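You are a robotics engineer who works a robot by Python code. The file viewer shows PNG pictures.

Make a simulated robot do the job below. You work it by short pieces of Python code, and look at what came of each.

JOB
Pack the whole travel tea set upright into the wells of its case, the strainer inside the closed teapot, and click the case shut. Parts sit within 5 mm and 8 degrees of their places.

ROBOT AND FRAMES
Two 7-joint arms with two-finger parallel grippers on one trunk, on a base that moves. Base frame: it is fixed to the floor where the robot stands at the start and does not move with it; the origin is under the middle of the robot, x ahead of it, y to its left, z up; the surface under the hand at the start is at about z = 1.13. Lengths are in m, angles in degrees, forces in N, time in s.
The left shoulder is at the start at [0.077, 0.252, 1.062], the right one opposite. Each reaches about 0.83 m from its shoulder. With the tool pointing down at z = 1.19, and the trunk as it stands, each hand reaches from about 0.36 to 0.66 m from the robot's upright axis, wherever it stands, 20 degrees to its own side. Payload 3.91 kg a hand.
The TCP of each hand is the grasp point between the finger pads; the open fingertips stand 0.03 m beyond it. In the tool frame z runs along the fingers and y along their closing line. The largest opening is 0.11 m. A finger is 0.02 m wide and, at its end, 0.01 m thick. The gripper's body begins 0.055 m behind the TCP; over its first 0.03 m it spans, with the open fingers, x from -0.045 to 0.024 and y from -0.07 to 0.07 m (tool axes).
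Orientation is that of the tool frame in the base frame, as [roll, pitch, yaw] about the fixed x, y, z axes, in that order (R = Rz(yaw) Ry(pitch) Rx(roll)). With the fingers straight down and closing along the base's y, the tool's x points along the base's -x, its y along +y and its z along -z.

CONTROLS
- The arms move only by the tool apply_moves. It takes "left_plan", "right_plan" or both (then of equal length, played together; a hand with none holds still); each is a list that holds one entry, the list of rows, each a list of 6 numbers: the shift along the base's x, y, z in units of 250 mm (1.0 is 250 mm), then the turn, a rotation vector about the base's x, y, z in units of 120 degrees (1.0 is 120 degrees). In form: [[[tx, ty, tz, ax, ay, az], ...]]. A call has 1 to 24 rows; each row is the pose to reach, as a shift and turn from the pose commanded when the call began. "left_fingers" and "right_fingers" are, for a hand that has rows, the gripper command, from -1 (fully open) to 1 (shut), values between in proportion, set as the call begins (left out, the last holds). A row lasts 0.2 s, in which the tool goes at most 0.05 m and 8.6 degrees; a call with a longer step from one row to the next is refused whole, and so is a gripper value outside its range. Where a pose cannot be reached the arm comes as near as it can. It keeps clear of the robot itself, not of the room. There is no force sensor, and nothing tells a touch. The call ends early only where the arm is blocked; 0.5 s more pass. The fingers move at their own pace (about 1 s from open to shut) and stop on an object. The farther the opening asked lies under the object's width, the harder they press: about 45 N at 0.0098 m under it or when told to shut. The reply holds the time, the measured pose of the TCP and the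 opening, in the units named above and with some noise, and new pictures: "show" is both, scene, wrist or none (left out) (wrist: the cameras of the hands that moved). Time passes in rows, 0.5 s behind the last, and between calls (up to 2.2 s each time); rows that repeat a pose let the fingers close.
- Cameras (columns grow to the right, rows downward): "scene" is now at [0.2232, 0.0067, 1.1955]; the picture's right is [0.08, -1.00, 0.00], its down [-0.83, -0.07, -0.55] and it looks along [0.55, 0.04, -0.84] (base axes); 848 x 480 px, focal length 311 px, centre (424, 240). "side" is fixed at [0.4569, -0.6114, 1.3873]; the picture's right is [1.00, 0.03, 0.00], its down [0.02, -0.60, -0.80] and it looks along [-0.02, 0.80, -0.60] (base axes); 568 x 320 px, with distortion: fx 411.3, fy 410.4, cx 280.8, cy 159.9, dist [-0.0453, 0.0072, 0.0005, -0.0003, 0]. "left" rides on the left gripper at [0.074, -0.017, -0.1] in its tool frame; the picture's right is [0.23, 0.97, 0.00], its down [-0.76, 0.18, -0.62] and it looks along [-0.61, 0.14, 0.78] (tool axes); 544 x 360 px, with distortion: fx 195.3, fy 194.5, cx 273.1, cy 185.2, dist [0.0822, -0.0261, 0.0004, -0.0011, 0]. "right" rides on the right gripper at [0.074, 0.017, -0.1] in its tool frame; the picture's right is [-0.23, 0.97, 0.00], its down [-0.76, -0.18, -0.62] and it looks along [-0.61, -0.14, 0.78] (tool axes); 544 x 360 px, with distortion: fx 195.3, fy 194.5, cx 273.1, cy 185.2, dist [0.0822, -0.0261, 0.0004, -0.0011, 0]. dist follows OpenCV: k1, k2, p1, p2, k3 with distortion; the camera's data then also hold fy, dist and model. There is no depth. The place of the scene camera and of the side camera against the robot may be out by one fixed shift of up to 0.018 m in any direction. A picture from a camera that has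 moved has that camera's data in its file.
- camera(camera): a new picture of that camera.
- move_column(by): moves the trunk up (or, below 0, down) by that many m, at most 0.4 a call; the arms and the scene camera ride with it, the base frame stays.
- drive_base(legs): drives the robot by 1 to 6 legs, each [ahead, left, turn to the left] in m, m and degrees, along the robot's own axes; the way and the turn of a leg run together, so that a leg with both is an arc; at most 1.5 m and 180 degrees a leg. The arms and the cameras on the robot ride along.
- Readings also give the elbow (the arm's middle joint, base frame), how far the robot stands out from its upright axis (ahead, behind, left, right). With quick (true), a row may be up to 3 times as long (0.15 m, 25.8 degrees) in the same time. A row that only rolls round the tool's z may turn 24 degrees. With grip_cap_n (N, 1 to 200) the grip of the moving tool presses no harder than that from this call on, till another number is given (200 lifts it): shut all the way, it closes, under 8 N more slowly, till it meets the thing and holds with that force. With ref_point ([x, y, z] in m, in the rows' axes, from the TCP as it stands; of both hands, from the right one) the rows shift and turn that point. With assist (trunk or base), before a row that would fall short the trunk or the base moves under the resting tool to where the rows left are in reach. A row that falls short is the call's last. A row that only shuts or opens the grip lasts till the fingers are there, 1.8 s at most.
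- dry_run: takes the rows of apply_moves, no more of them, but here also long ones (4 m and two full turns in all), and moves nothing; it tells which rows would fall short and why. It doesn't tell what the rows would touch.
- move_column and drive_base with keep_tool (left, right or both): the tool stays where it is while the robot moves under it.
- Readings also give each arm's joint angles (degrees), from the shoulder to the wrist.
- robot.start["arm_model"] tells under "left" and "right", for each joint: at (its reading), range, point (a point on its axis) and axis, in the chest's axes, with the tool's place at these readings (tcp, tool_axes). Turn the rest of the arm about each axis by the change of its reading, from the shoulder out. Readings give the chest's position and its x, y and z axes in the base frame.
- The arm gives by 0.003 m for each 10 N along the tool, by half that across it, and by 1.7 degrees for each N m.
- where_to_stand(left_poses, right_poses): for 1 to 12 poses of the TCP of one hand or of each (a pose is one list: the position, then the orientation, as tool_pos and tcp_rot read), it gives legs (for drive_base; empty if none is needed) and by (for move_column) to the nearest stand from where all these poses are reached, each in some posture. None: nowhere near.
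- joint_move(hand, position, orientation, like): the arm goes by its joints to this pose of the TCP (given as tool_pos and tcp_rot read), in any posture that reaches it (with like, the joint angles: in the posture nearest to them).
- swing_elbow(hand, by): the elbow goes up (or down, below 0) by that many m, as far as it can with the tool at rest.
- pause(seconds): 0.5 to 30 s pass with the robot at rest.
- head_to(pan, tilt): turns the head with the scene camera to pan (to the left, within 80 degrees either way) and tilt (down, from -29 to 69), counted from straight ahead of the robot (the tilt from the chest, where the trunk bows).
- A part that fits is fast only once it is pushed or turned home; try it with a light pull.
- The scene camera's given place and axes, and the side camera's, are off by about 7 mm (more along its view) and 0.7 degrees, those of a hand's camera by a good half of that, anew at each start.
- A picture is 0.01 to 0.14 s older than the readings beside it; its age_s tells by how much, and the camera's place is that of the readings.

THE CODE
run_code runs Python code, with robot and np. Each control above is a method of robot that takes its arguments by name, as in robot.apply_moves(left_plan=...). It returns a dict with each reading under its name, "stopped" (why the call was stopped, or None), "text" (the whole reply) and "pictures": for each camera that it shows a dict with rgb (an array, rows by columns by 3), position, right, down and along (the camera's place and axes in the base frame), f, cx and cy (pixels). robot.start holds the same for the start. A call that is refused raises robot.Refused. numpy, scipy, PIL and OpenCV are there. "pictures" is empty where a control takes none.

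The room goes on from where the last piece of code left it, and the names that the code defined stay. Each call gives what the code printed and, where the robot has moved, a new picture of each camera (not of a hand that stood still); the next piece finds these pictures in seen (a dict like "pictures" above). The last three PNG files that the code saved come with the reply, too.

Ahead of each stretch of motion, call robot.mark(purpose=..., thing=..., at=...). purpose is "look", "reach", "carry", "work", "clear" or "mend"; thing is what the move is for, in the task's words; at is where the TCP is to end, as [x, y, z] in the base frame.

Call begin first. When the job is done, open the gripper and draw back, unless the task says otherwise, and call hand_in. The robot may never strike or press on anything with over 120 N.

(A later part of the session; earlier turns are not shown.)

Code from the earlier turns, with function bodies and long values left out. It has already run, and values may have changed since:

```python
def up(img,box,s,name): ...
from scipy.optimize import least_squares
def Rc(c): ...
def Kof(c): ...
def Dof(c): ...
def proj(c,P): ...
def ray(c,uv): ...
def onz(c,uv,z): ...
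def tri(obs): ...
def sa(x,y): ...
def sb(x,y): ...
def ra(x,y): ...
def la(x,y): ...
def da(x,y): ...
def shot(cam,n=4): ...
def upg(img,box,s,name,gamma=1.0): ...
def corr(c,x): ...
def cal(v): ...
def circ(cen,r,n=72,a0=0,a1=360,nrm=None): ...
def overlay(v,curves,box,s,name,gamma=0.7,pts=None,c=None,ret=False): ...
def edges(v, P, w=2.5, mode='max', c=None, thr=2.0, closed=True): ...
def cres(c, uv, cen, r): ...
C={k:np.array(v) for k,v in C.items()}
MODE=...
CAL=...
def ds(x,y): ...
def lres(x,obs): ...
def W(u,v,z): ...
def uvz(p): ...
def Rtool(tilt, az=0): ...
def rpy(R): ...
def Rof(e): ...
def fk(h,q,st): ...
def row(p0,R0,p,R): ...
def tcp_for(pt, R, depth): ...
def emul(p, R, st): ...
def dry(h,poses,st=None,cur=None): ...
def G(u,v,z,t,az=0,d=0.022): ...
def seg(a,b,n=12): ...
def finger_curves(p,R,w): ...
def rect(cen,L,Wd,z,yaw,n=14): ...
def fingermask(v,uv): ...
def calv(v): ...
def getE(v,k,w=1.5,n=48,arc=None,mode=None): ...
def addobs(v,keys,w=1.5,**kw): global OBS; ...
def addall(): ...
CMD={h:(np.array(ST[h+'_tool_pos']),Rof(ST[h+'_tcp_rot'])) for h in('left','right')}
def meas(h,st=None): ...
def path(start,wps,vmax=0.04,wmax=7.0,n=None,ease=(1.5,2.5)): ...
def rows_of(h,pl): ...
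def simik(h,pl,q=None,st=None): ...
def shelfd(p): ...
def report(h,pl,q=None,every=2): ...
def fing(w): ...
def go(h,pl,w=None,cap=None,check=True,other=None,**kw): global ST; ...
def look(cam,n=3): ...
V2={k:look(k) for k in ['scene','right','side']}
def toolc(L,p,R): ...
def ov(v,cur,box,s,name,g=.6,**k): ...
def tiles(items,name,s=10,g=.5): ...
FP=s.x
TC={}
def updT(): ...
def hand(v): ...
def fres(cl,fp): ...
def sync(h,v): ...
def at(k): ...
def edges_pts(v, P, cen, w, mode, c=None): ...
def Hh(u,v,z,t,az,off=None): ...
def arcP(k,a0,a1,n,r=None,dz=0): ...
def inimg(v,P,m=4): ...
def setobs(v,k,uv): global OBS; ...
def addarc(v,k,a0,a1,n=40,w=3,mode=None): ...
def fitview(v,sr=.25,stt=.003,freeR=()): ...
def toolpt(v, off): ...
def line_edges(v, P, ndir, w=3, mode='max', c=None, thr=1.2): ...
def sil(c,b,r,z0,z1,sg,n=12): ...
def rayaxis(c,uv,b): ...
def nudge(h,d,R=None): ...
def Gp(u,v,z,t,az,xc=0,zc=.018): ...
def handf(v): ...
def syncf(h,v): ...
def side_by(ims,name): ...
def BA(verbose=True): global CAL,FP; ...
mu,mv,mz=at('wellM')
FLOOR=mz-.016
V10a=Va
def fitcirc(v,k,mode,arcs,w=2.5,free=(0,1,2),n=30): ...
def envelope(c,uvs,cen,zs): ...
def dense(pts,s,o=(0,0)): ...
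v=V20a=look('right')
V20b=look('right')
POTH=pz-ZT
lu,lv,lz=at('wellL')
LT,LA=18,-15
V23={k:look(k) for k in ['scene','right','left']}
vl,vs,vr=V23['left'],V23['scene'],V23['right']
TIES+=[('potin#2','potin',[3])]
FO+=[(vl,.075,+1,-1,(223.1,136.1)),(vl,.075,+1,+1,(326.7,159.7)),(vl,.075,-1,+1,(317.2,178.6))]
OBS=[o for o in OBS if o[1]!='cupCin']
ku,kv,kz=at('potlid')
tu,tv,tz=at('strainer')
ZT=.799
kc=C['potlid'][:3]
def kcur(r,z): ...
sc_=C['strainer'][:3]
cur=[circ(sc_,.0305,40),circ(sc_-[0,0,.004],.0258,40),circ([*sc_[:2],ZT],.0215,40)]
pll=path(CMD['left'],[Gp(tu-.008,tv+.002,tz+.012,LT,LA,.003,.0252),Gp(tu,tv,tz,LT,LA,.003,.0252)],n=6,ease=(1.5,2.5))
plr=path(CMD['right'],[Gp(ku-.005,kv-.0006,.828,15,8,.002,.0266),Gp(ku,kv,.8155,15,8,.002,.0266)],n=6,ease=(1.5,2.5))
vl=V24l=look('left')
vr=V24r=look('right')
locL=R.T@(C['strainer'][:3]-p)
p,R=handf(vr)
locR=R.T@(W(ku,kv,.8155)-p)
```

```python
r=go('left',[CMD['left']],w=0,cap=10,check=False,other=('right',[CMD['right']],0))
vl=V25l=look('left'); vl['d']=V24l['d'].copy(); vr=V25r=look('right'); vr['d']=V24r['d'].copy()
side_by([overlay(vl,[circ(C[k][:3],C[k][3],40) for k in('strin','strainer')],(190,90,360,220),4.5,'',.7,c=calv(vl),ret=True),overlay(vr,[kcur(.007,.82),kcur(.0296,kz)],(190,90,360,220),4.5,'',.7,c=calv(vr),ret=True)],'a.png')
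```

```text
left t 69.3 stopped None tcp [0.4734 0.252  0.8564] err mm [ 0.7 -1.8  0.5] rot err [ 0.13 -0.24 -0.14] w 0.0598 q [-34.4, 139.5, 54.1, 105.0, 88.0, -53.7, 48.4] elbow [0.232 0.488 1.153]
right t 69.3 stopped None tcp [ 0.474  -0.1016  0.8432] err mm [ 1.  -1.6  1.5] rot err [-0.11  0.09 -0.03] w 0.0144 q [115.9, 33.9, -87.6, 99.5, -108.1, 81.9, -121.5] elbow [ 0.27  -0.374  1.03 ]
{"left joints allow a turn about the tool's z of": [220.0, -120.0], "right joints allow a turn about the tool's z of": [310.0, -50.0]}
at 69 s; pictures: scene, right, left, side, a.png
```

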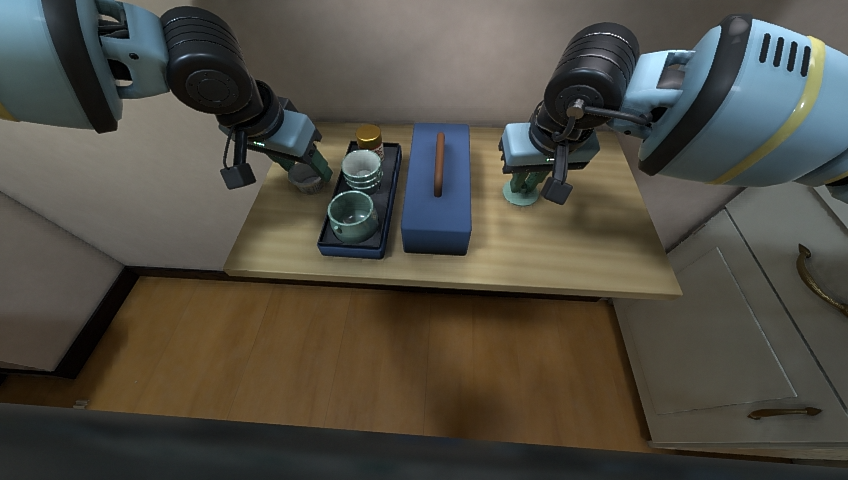

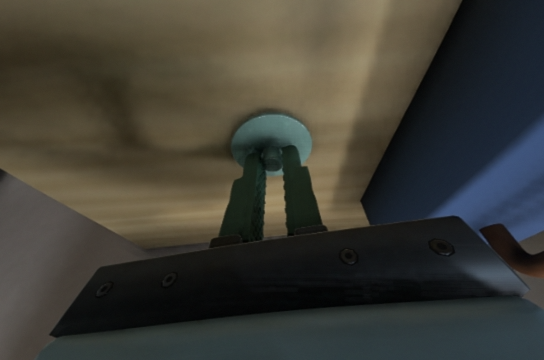

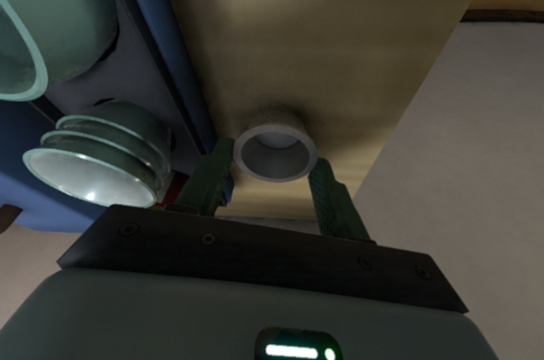

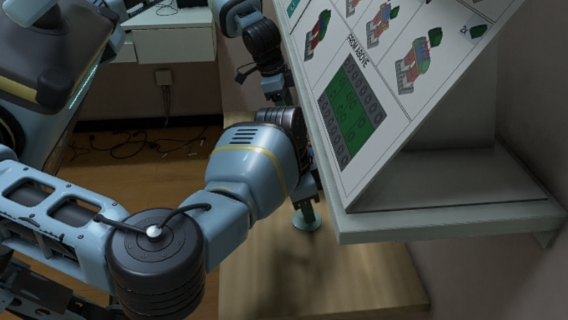

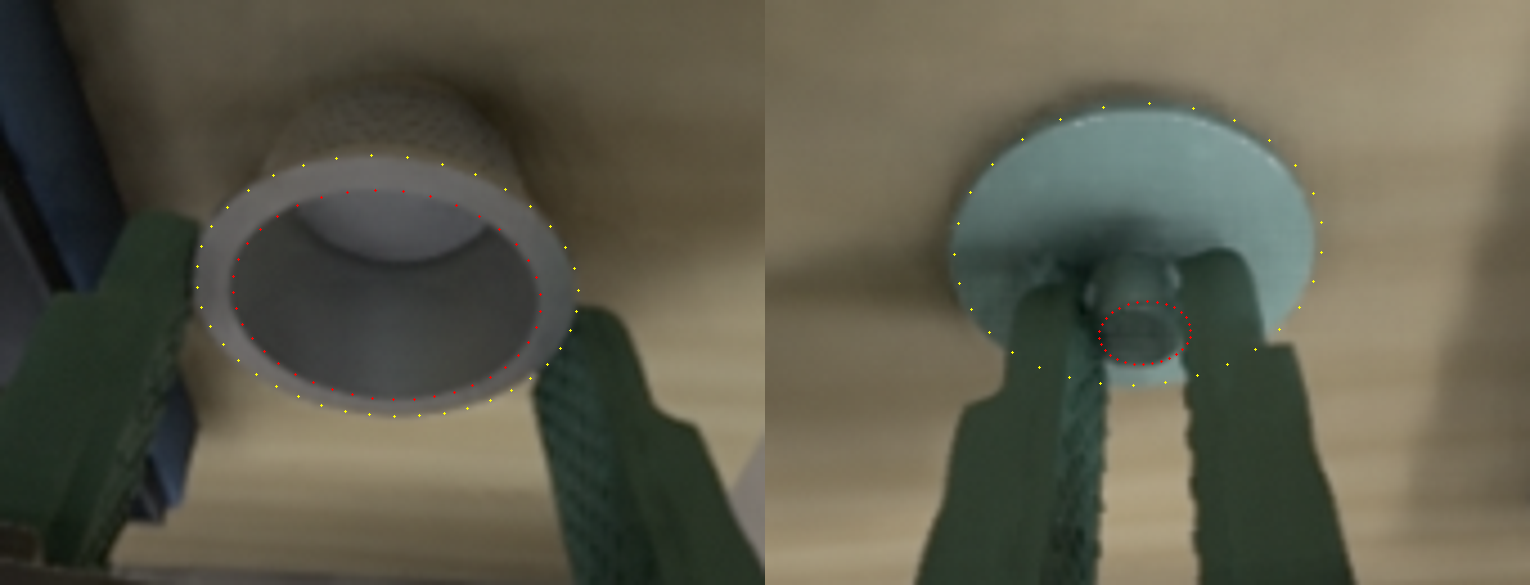

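```python
syncf('left',V24l); OFFL=locL.copy(); OFFL[1]=0
qu,qv,qz=at('potin#2')
HL=lambda u,v,z,t=LT,az=LA: Hh(u,v,z,t,az,OFFL)
wl=[HL(tu-.006,tv+.001,tz+.012),HL(.435,.245,.876),HL(.40,.21,.903),HL(qu+.001,qv+.012,.905),HL(qu,qv,.898),HL(qu,qv,.887)]
pll=path(CMD['left'],wl,vmax=.026,ease=(3,4)); report('left',pll,every=2)
robot.mark(purpose='carry',thing='strainer',at=[float(x) for x in HL(qu,qv,qz+.008)[0]])
r=go('left',pll)
V26={k:look(k) for k in ['scene','left']}
v=V26['left']; b=toolpt(v,OFFL)
ov(v,[circ(b,.0305,40),circ(b-[0,0,.032],.0205,40),circ(C['potin#2'][:3],C['potin#2'][3],60)],(170,40,380,220),6,'a.png',.65)
```

```text
0 tcp [0.471 0.254 0.859] wr [0.413 0.269 1.04 ] el [0.23 0.49 1.15] shelf wr 0.083 fore 0.083 cam [0.368 0.264 0.931] [-34. 139.  54. 106.  88. -54.  48.] 
2 tcp [0.449 0.253 0.885] wr [0.392 0.268 1.066] el [0.22 0.5  1.17] shelf wr 0.074 fore 0.074 cam [0.347 0.263 0.958] [-30. 137.  55. 111.  90. -57.  50.] 
4 tcp [0.413 0.234 0.916] wr [0.356 0.249 1.096] el [0.2  0.5  1.19] shelf wr 0.093 fore 0.093 cam [0.311 0.244 0.988] [-25. 136.  56. 118.  91. -60.  56.] 
6 tcp [0.387 0.193 0.929] wr [0.33  0.208 1.11 ] el [0.21 0.48 1.2 ] shelf wr 0.117 fore 0.117 cam [0.285 0.203 1.001] [-23. 141.  59. 122.  92. -61.  64.] 
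8 tcp [0.379 0.157 0.924] wr [0.323 0.172 1.105] el [0.23 0.45 1.21] shelf wr 0.125 fore 0.125 cam [0.277 0.167 0.996] [-24. 147.  60. 122.  91. -61.  70.] 
10 tcp [0.379 0.156 0.911] wr [0.323 0.172 1.092] el [0.24 0.45 1.2 ] shelf wr 0.127 fore 0.127 cam [0.277 0.166 0.984] [-26. 147.  60. 122.  89. -61.  72.] 
left t 71.8 stopped None tcp [0.3819 0.1566 0.9121] err mm [2.7 0.3 0.6] rot err [0.12 0.07 0.23] w 0.0598 q [-31.7, 145.4, 66.1, 121.4, 86.7, -65.7, 71.6] elbow [0.243 0.455 1.18 ]
{"left joints allow a turn about the tool's z of": [240.0, -100.0]}
at 72 s; pictures: scene, left, side, a.png
```

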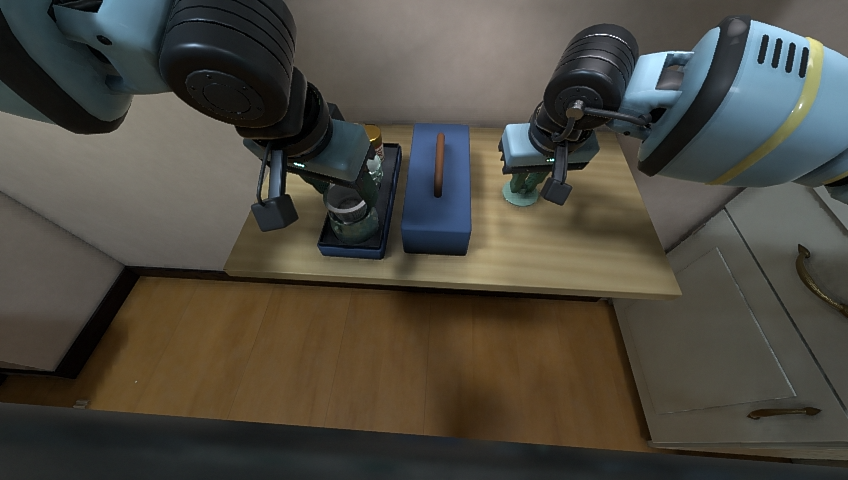

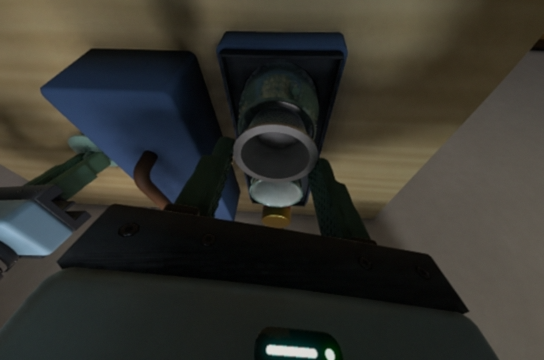

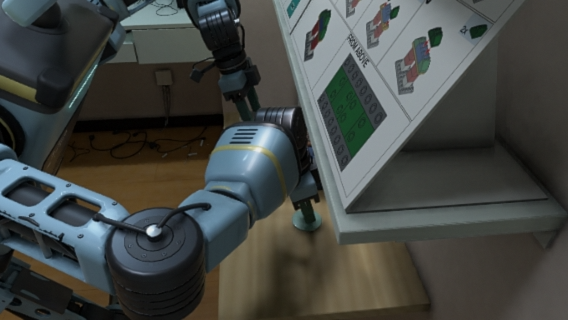

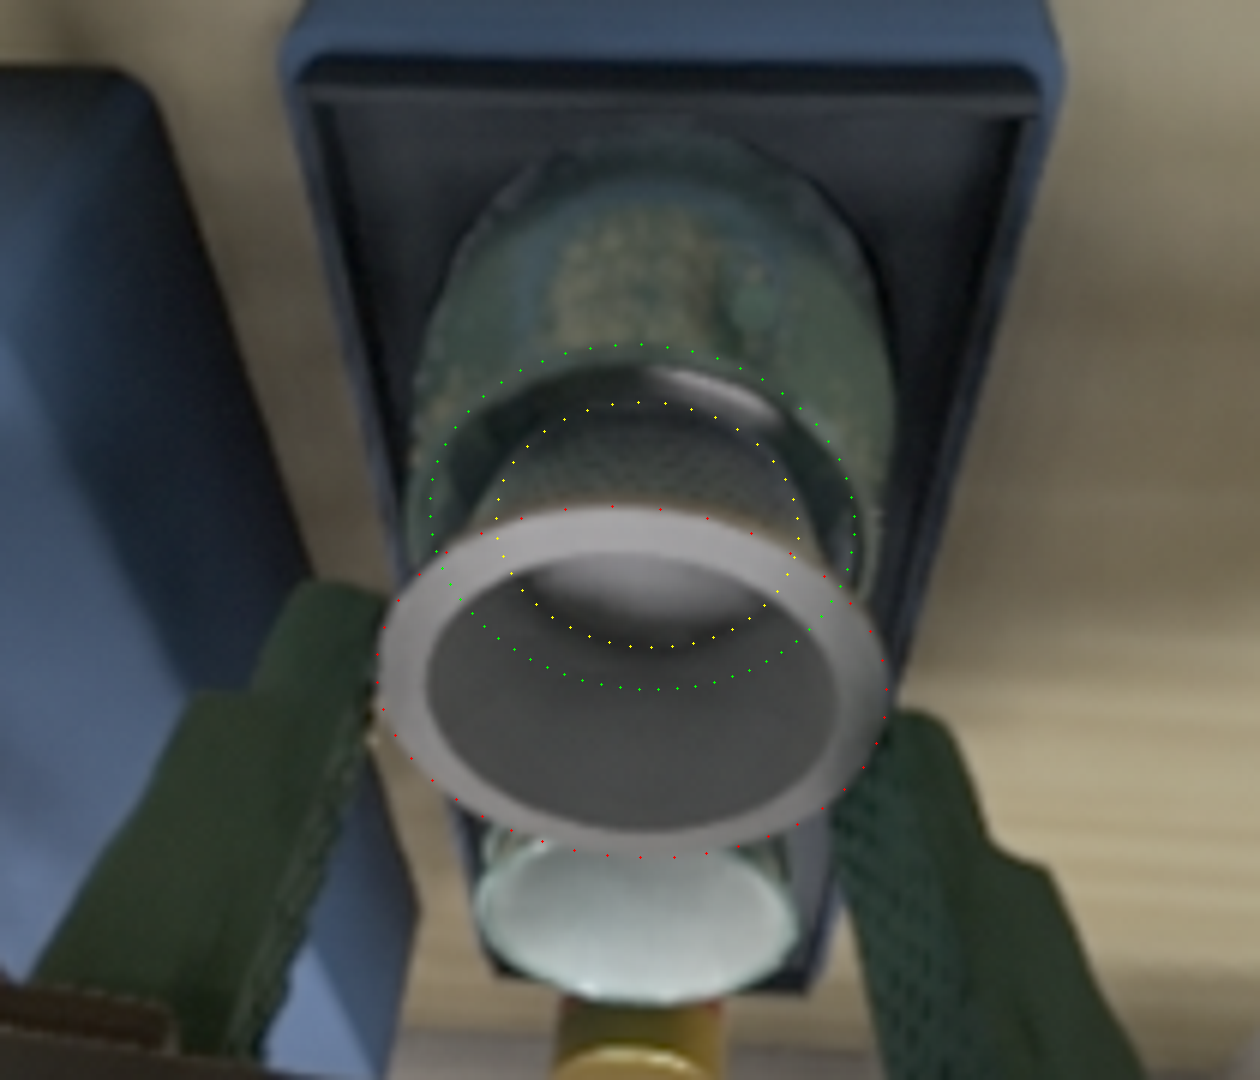

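```python
v=V26['left']; v['d']=np.r_[0,0,0,Rc(v)@W(-.0018,0,-.001)]
C['s3']=np.r_[W(mu-.001,mv+.0008,.8692),.0295]; MODE['s3']='down'
e=addarc(v,'potin#2',85,265,50,2.5); fitview(v,.1,.0015); e=addarc(v,'potin#2',85,265,50,1.3); fitview(v,.1,.0015)
b=toolpt(v,OFFL); print('flange over mouth',uvz(b)-at('potin#2'), 'cmd',uvz(CMD['left'][0]+CMD['left'][1]@OFFL)-at('potin#2'))
ov(v,[circ(b,.0305,40),circ(C['potin#2'][:3],C['potin#2'][3],60),circ(C['s3'][:3],.0295,40)],(215,85,335,215),8,'a.png',.65,pts=e)
ov(V26['scene'],[circ(b,.0305,40),circ(C['potin#2'][:3],C['potin#2'][3],40)],(310,165,400,260),10,'b.png',.65)
```

```text
rot [ 0.01 -0.03 -0.04] shift uvz mm [ 0.1 -0.8 -3.6] dr [] [('potin#2', 46, 0.48)]
rot [ 0.01 -0.01 -0.01] shift uvz mm [ 1.  -0.8 -4.5] dr [] [('potin#2', 34, 0.28)]
flange over mouth [ 0.0035 -0.0004  0.0233] cmd [0.     0.     0.0258]
at 72 s; pictures: a.png, b.png
```

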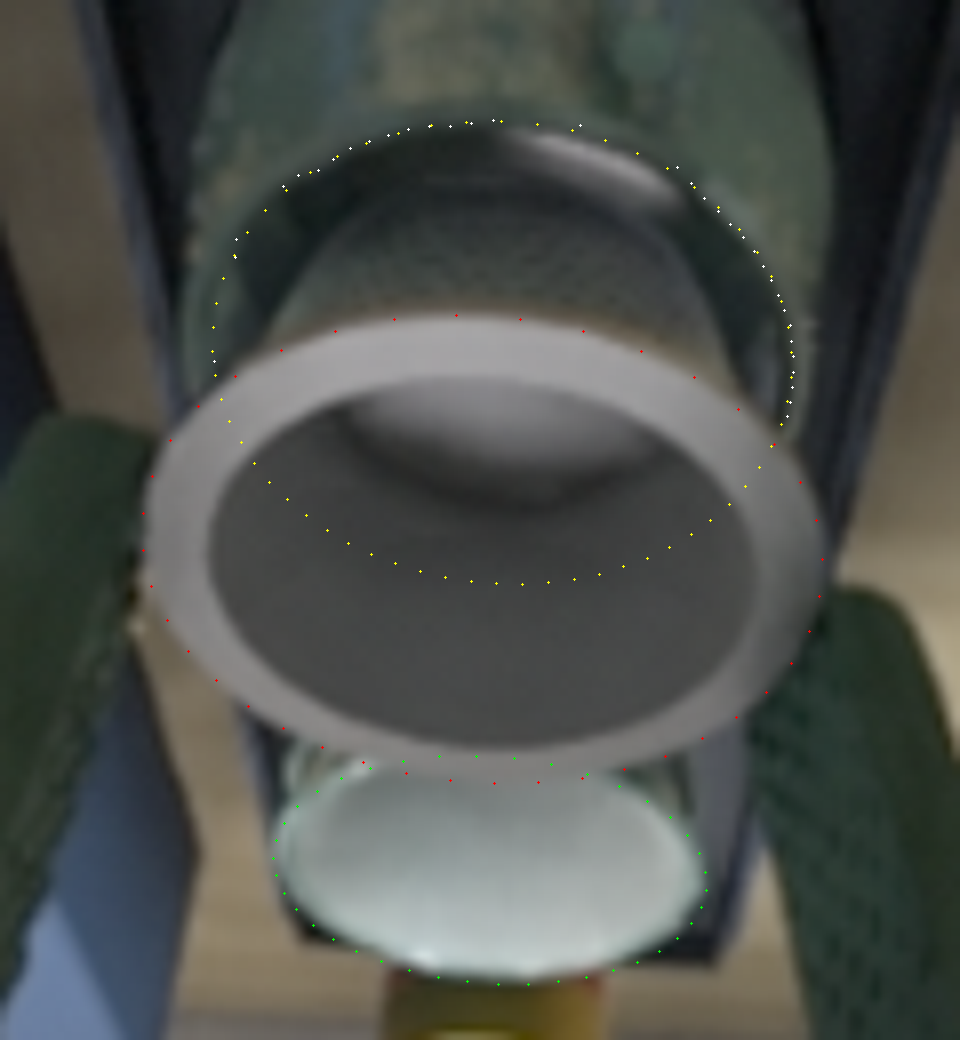

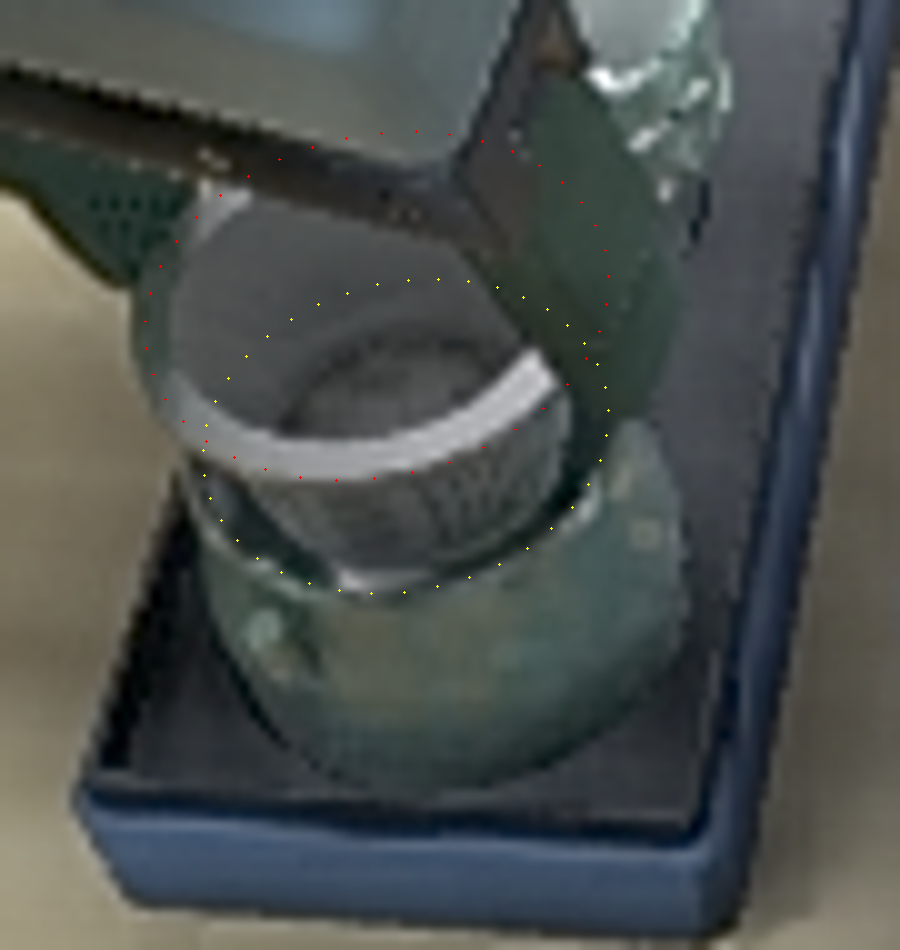

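```python
def fitmulti(k,obs,free=(0,1,2)):
    c0=C[k].copy()
    def f(x):
        cc=c0.copy(); cc[list(free)]+=x; return np.concatenate([cres(calv(v),uv,cc[:3],cc[3]) for v,uv in obs])
    s=least_squares(f,np.zeros(len(free)),loss='soft_l1',f_scale=.4,x_scale=.001); C[k]=c0.copy(); C[k][list(free)]+=s.x
    print(k,at(k),C[k][3].round(4),np.median(abs(s.fun)).round(2))
def E_(v,k,a0,a1,n,w,mode):
    uv=edges_pts(v,inimg(v,arcP(k,a0,a1,n)),C[k][:3],w,mode); return uv[fingermask(v,uv)]
for w in(4,1.5):
    fitmulti('s3',[(V23['left'],E_(V23['left'],'s3',0,355,60,w,'down')),(V24l,E_(V24l,'s3',0,355,60,w,'down')),(V23['scene'],E_(V23['scene'],'s3',30,330,40,1.5,'down'))],(0,1,2,3))
v=V26['left']; v['d']=np.r_[0,0,0,Rc(v)@W(-.0018,0,-.001)]
addarc(v,'s3',-120,120,40,2); addarc(v,'potin#2',150,230,24,2); fitview(v,.1,.0015)
b=toolpt(v,OFFL); print('flange over mouth',uvz(b)-at('potin#2'))
vs=V26['scene']; C['tmp']=np.r_[b,.0305]; C['tmp2']=np.r_[b,.0248]
e1=E_(vs,'tmp',150,235,20,1.5,'down'); e2=E_(vs,'tmp2',150,235,20,1.5,'up')
print('scene residual px',np.median(cres(calv(vs),e1,b,.0305)),np.median(cres(calv(vs),e2,b,.0248)))
ov(vs,[circ(b,.0305,40),circ(b,.0248,40),circ(C['potin#2'][:3],C['potin#2'][3],40)],(310,165,400,260),10,'b.png',.65)
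ov(v,[circ(b,.0305,40),circ(C['potin#2'][:3],C['potin#2'][3],60),circ(C['s3'][:3],C['s3'][3],40)],(215,85,335,215),8,'a.png',.65)
```

```text
s3 [0.4631 0.1532 0.869 ] 0.0297 0.19
s3 [0.463  0.1532 0.869 ] 0.0296 0.2
rot [ 0.05 -0.09  0.01] shift uvz mm [-0.8  0.5 -2.1] dr [] [('s3', 40, 0.23), ('potin#2', 17, 0.31)]
flange over mouth [0.0017 0.0008 0.0256]
scene residual px -0.09999837102388108 0.20004333731711682
at 72 s; pictures: b.png, a.png
```

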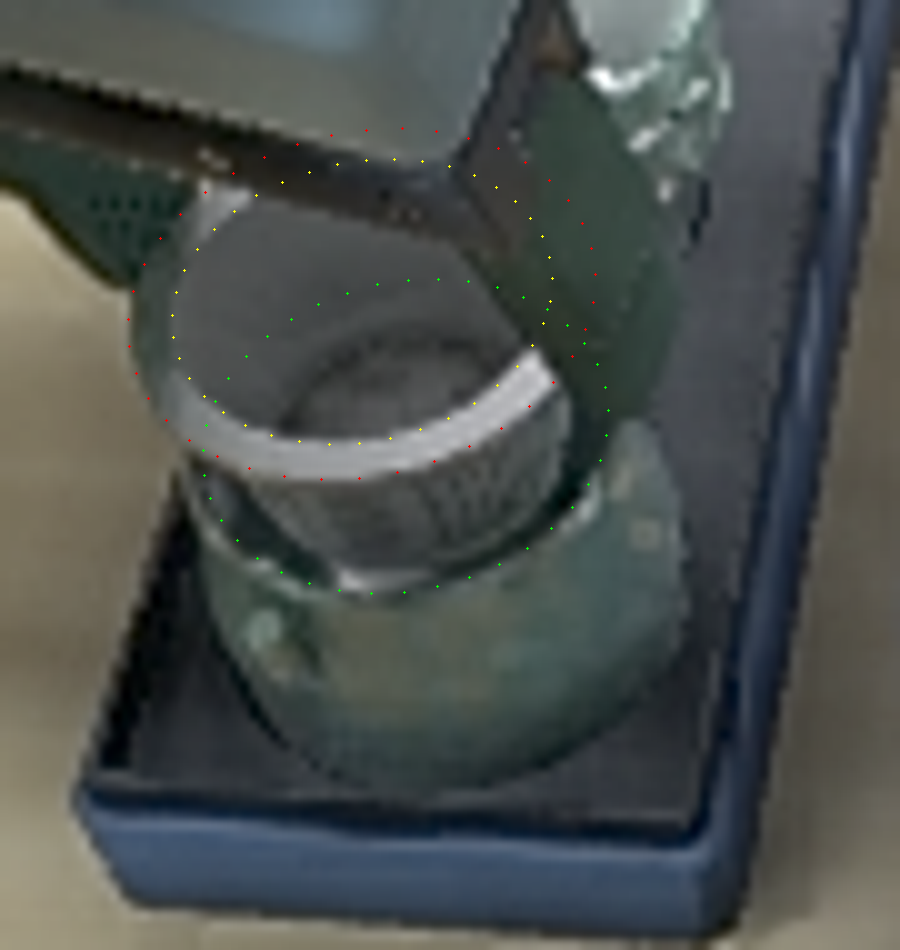

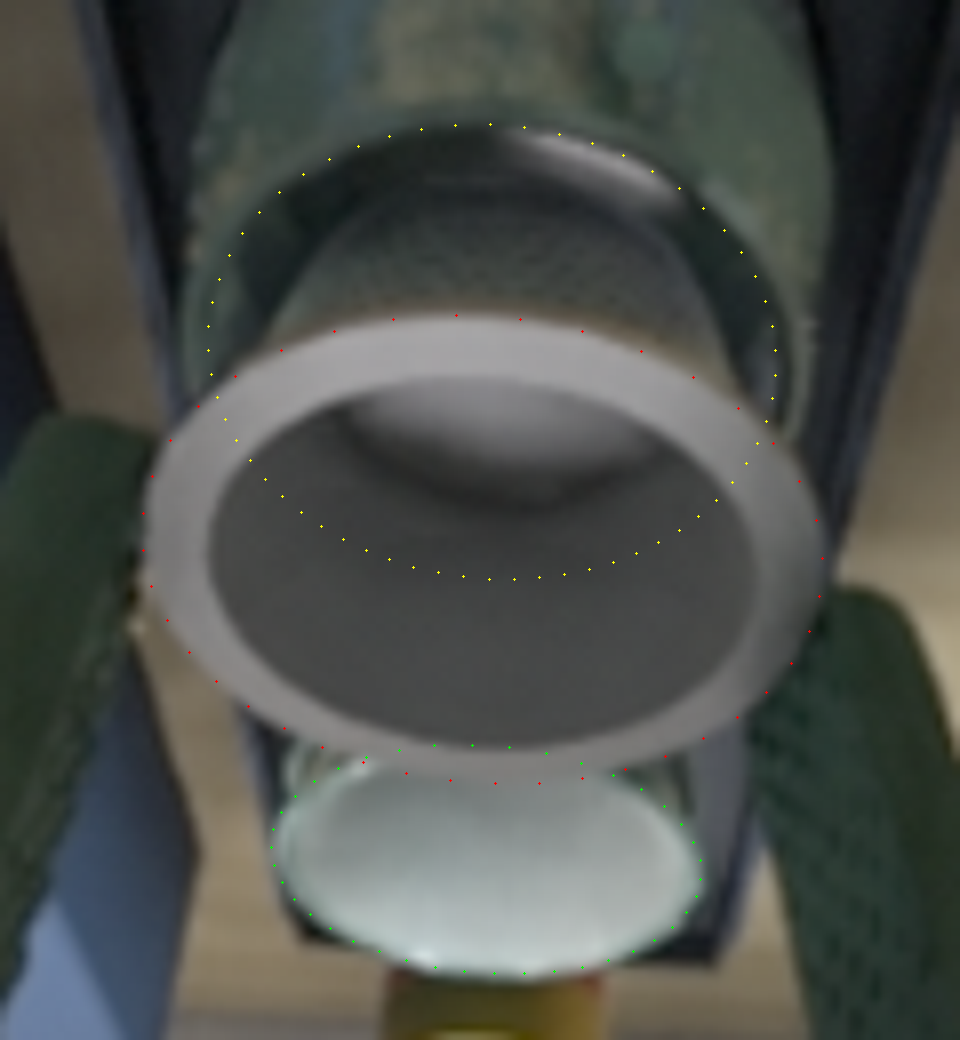

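```python
d=np.array([-.0017,-.0005,.0082-.0254])
pll=path(CMD['left'],[nudge('left',(d[0],d[1],-.008)),nudge('left',d)],vmax=.008,ease=(1,2))
r=go('left',pll)
v=V27a=look('left'); v['d']=V26['left']['d'].copy()
addarc(v,'s3',-120,120,40,3); addarc(v,'potin#2',150,230,24,3); fitview(v,.1,.0015)
b=toolpt(v,OFFL); e=uvz(b)-at('potin#2'); print('flange over mouth',e)
ov(v,[circ(b,.0305,40),circ(C['potin#2'][:3],C['potin#2'][3],60),circ(C['s3'][:3],C['s3'][3],40)],(205,85,345,235),7,'a.png',.65)
```

```text
left t 72.9 stopped None tcp [0.3787 0.1551 0.8943] err mm [ 1.2 -0.7  0. ] rot err [0.14 0.17 0.23] w 0.0598 q [-36.7, 144.6, 68.8, 122.0, 82.6, -67.7, 73.0] elbow [0.25  0.46  1.154]
{"left joints allow a turn about the tool's z of": [240.0, -100.0]}
rot [ 0.02 -0.2   0.01] shift uvz mm [-0.6 -0.2 -1. ] dr [] [('s3', 29, 0.31), ('potin#2', 19, 0.39)]
flange over mouth [-0.0005 -0.      0.0089]
at 73 s; pictures: scene, left, side, a.png
```

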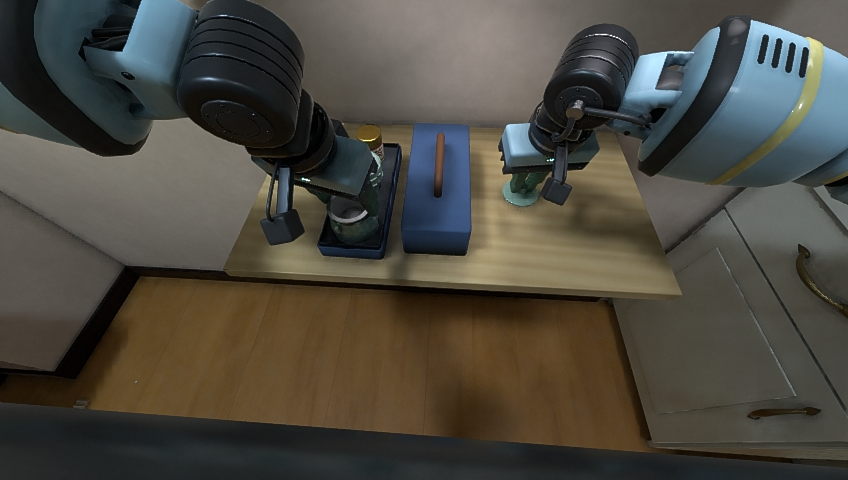

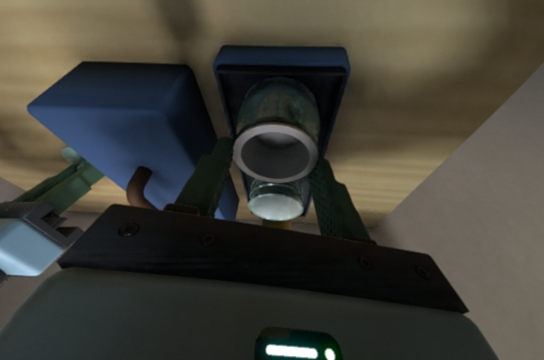

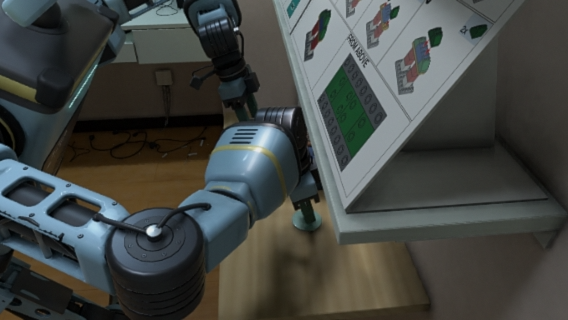

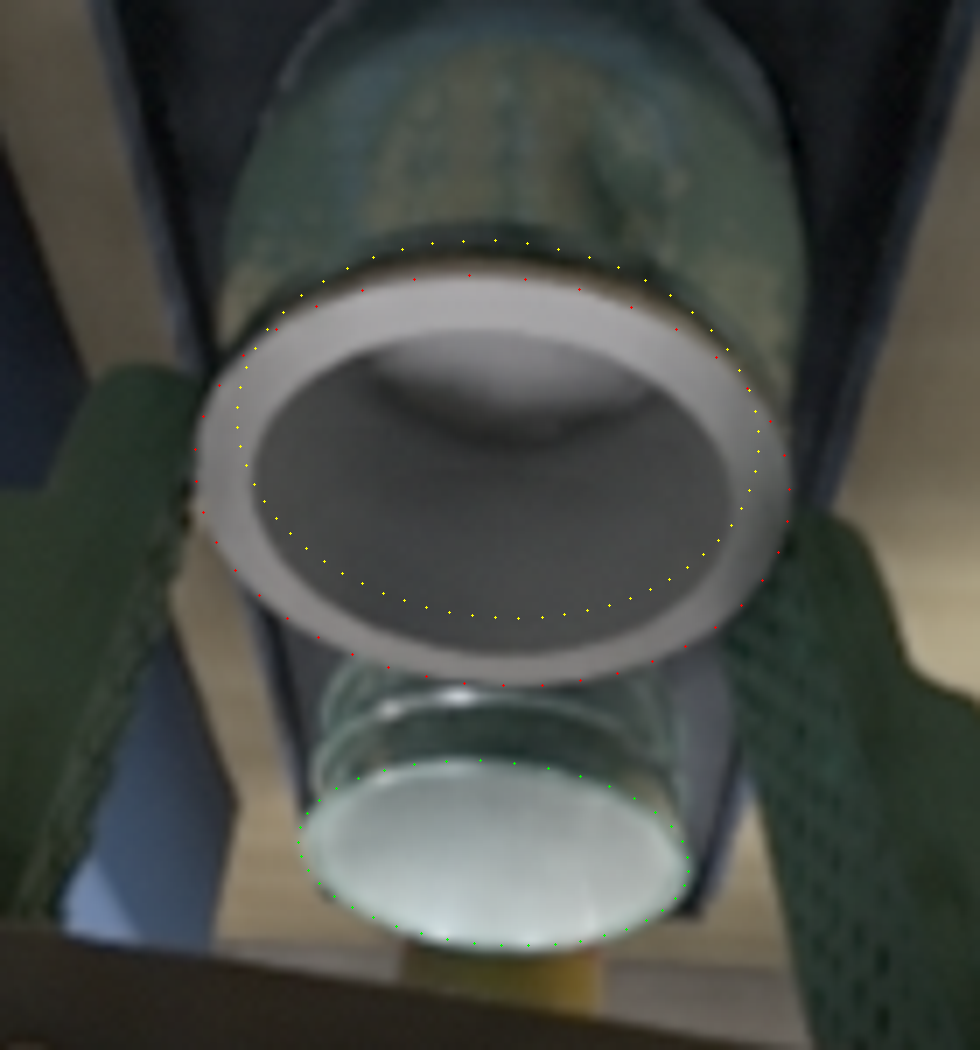

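```python
robot.mark(purpose='clear',thing='strainer',at=[float(x) for x in CMD['left'][0]])
r=go('left',[CMD['left']],w=.072,check=False)
v=V27b=look('left'); v['d']=V27a['d'].copy()
addarc(v,'s3',-150,150,40,3); fitview(v,.1,.0015)
C['strin#2']=np.r_[C['potin#2'][:3]+[0,0,.0013],C['strin'][3]]
fitcirc(v,'strin#2','up',[(0,355)],w=3,n=60)
ov(v,[circ(C['strin#2'][:3],.0305,40),circ(C['strin#2'][:3],C['strin'][3],60),circ(C['s3'][:3],C['s3'][3],40)],(205,85,345,235),7,'a.png',.65)
```

```text
left t 73.5 stopped None tcp [0.3788 0.1551 0.8943] err mm [ 1.3 -0.7  0. ] rot err [0.14 0.17 0.23] w 0.0721 q [-36.7, 144.6, 68.7, 122.0, 82.6, -67.7, 73.0] elbow [0.25  0.46  1.154]
{"left joints allow a turn about the tool's z of": [240.0, -100.0]}
rot [ 0.01 -0.03 -0.02] shift uvz mm [-2.6 -0.7 -0.2] dr [] [('s3', 31, 0.19)]
strin#2 [0.3838 0.1549 0.863 ] 0.0248 60 0.02
at 74 s; pictures: scene, left, side, a.png
```

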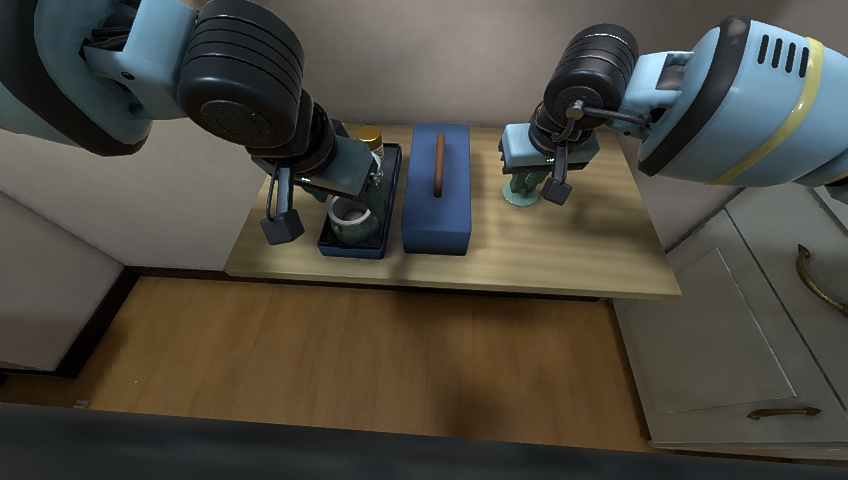

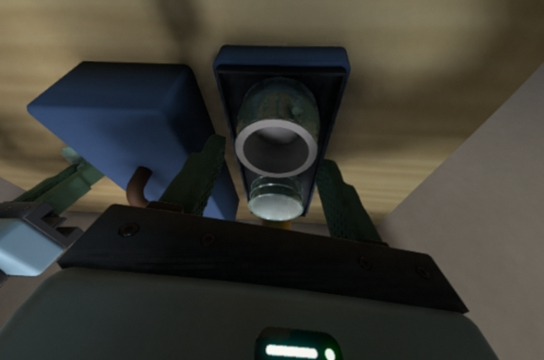

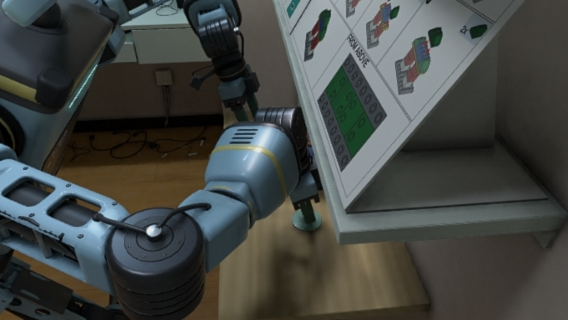

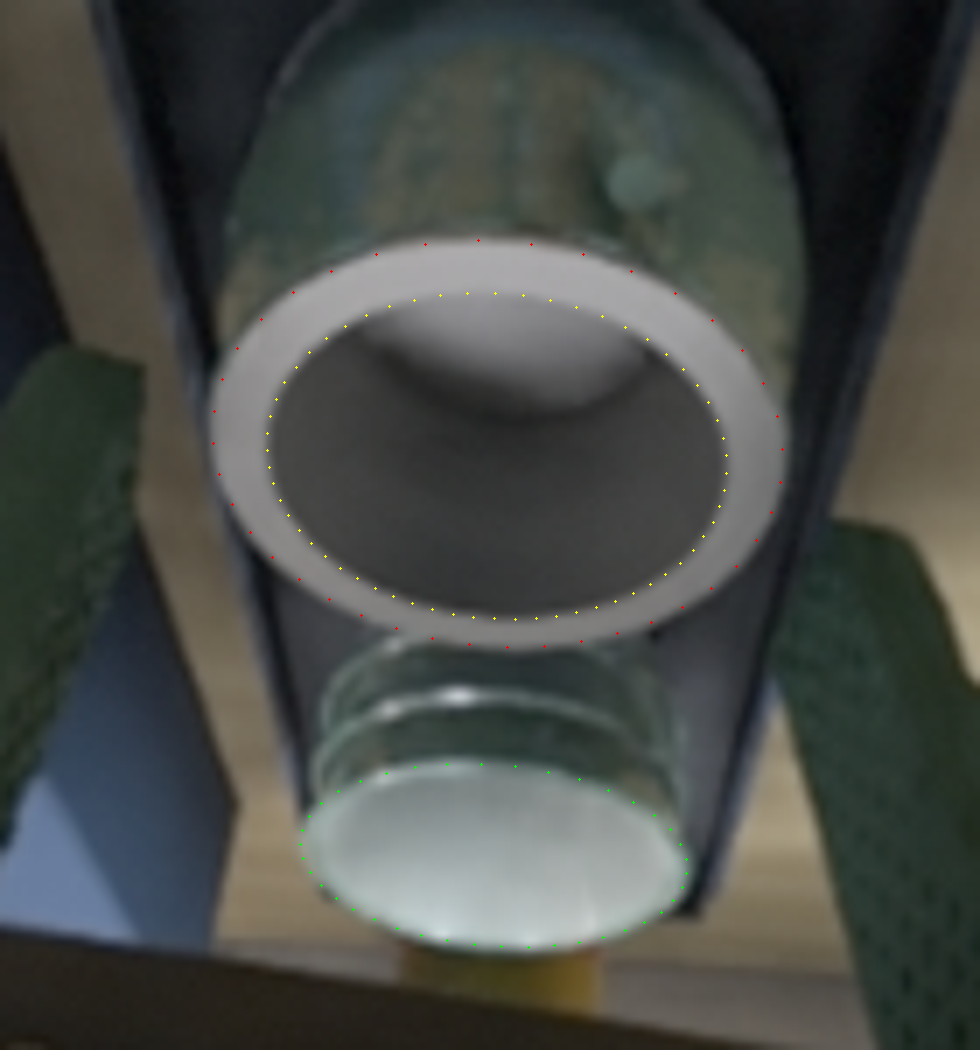

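```python
syncf('left',V27b); syncf('right',V24r)
p,R=CMD['right']; OFF=R.T@(C['potlid'][:3]-p); OFF[1]=0; print(OFF)
qu,qv,qz=at('strin#2'); qz=.8627
gl=uvz(CMD['left'][0]+CMD['left'][1]@OFFL)
wl=[HL(gl[0]-.001,gl[1]+.003,gl[2]+.022),HL(.376,.225,.935,26,-30),HL(.37,.31,.97,40,-55)]
a=path(CMD['left'],wl,vmax=.036,wmax=6.5,ease=(3,3))
wr=[Hh(ku-.006,kv,kz+.012,15,8),Hh(.43,-.095,.85,15,8),Hh(.385,-.06,.895,15,8),Hh(.372,.02,.912,15,8),Hh(.375,.11,.902,15,8),Hh(qu-.001,qv-.004,.887,15,8),Hh(qu,qv,.877,15,8)]
plr=path(CMD['right'],wr,vmax=.036,ease=(6,4)); pll=a+[a[-1]]*(len(plr)-len(a)); print(len(a),len(plr))
report('left',a); report('right',plr)
print(robot.dry_run(left_plan=[rows_of('left',pll)],right_plan=[rows_of('right',plr)])['text'])
# predicted left view
p,R=a[-1]; t,Rr=TC['left']; cpred=dict(V27b); cpred['position']=p+R@t; cpred['right'],cpred['down'],cpred['along']=Rr@R.T
print(proj(cpred,[W(.34,.2,.825),W(.563,.2,.825),W(.34,.2,.89),W(.563,.2,.89),W(.34,.105,.825),W(.563,.105,.825)]).round(0))
```

```text
[0.0048 0.     0.0369]
11 16
0 tcp [0.377 0.156 0.901] wr [0.32  0.172 1.082] el [0.25 0.46 1.16] shelf wr 0.131 fore 0.131 cam [0.275 0.166 0.974] [-36. 144.  69. 122.  83. -68.  73.] 
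2 tcp [0.373 0.18  0.938] wr [0.311 0.201 1.116] el [0.22 0.49 1.17] shelf wr 0.136 fore 0.136 cam [0.269 0.197 1.006] [-32. 138.  71. 125.  86. -69.  65.] 
4 tcp [0.369 0.23  0.959] wr [0.296 0.271 1.129] el [0.17 0.55 1.15] shelf wr 0.151 fore 0.151 cam [0.265 0.27  1.016] [-30. 124.  72. 130.  86. -65.  46.] 
6 tcp [0.365 0.274 0.977] wr [0.289 0.341 1.138] el [0.11 0.59 1.13] shelf wr 0.158 fore 0.158 cam [0.267 0.338 1.023] [-29. 111.  73. 131.  93. -61.  22.] 
8 tcp [0.363 0.31  0.989] wr [0.29  0.401 1.139] el [0.07 0.61 1.1 ] shelf wr 0.157 fore 0.157 cam [0.275 0.393 1.022] [-30. 102.  75. 127. 103. -58.  -3.] 
10 tcp [0.362 0.321 0.991] wr [0.292 0.421 1.136] el [0.06 0.61 1.09] shelf wr 0.155 fore 0.155 cam [0.279 0.411 1.02 ] [-31.  99.  75. 126. 108. -58. -12.] 
0 tcp [ 0.472 -0.101  0.845] wr [ 0.424 -0.107  1.028] el [ 0.27 -0.38  1.03] shelf wr 0.091 fore 0.091 cam [ 0.374 -0.097  0.922] [ 116.   34.  -88.  100. -108.   82. -121.] 
2 tcp [ 0.459 -0.099  0.863] wr [ 0.41  -0.106  1.046] el [ 0.27 -0.38  1.04] shelf wr 0.079 fore 0.079 cam [ 0.36  -0.096  0.94 ] [ 117.   35.  -87.  103. -107.   84. -119.] 
4 tcp [ 0.423 -0.095  0.889] wr [ 0.374 -0.102  1.072] el [ 0.26 -0.39  1.05] shelf wr 0.085 fore 0.085 cam [ 0.324 -0.092  0.966] [ 120.   37.  -85.  112. -105.   88. -114.] 
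6 tcp [ 0.383 -0.065  0.929] wr [ 0.334 -0.072  1.112] el [ 0.27 -0.37  1.07] shelf wr 0.113 fore 0.113 cam [ 0.284 -0.062  1.006] [ 123.   34.  -83.  117. -100.   93. -105.] 
8 tcp [ 0.368 -0.003  0.947] wr [ 0.32  -0.01   1.131] el [ 0.3  -0.31  1.09] shelf wr 0.127 fore 0.127 cam [0.269 0.    1.025] [126.  23. -82. 114. -98.  95. -98.] 
10 tcp [0.367 0.064 0.946] wr [0.318 0.058 1.129] el [ 0.31 -0.25  1.09] shelf wr 0.129 fore 0.129 cam [0.268 0.068 1.023] [126.  11. -83. 105. -99.  95. -95.] 
12 tcp [0.373 0.126 0.935] wr [0.324 0.12  1.119] el [ 0.31 -0.19  1.09] shelf wr 0.123 fore 0.123 cam [0.274 0.13  1.013] [ 126.    1.  -84.   94. -101.   94.  -96.] 
14 tcp [0.379 0.153 0.918] wr [0.33  0.146 1.101] el [ 0.31 -0.16  1.08] shelf wr 0.118 fore 0.118 cam [0.28  0.156 0.995] [ 125.   -4.  -86.   88. -103.   92.  -97.] 
15 tcp [0.379 0.154 0.914] wr [0.33  0.147 1.097] el [ 0.31 -0.16  1.08] shelf wr 0.118 fore 0.118 cam [0.28  0.157 0.991] [ 124.   -4.  -86.   88. -103.   92.  -97.] 
every row is in reach
[[207.  43.]
 [315. 130.]
 [195.  94.]
 [311. 162.]
 [177.  79.]
 [279. 141.]]
at 74 s; pictures: scene, side
```

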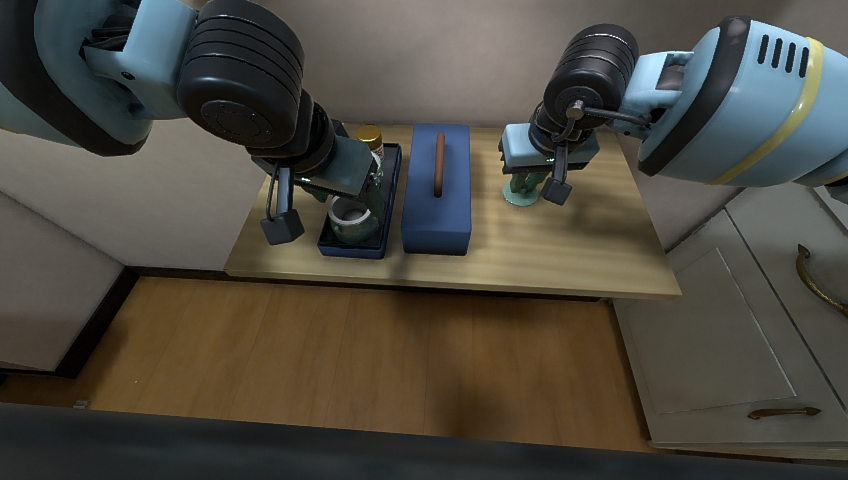

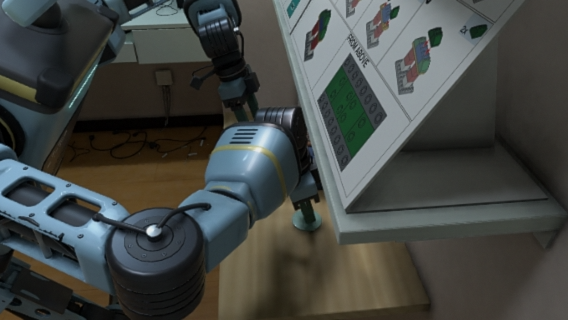

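```python
robot.mark(purpose='carry',thing='teapot lid',at=[float(x) for x in Hh(qu,qv,.865,15,8)[0]])
r=go('right',plr,other=('left',pll,.11),check=False)
V28={k:look(k) for k in ['scene','right','left']}
v=V28['right']; b=toolpt(v,OFF)
C['strin#2'][2]=.8627; C['strainer#2']=np.r_[C['strin#2'][:3],.0305]
cur=[circ(b,.0296,40),circ(C['strin#2'][:3],C['strin'][3],50),circ(C['strin#2'][:3],.0305,50),circ(C['s3'][:3],C['s3'][3],40)]
ov(v,cur,(190,50,360,220),6,'a.png',.6)
ov(V28['left'],cur,(160,20,360,180),6,'b.png',.6)
```

```text
right t 77.2 stopped None tcp [0.3785 0.1525 0.9147] err mm [-0.5 -1.6  0.8] rot err [ 0.33 -0.26 -0.12] w 0.0144 q [125.0, -4.0, -86.3, 87.6, -102.7, 91.7, -96.9] elbow [ 0.311 -0.163  1.079]
left t 77.2 stopped None tcp [0.3635 0.3196 0.9903] err mm [ 1.4 -1.7 -0.5] rot err [-0.33 -0.05  0.17] w 0.1101 q [-28.5, 99.5, 73.1, 125.1, 108.7, -57.6, -12.2] elbow [0.058 0.612 1.093]
{"left joints allow a turn about the tool's z of": [160.0, -180.0], "right joints allow a turn about the tool's z of": [280.0, -70.0]}
at 77 s; pictures: scene, right, left, side, a.png, b.png
```

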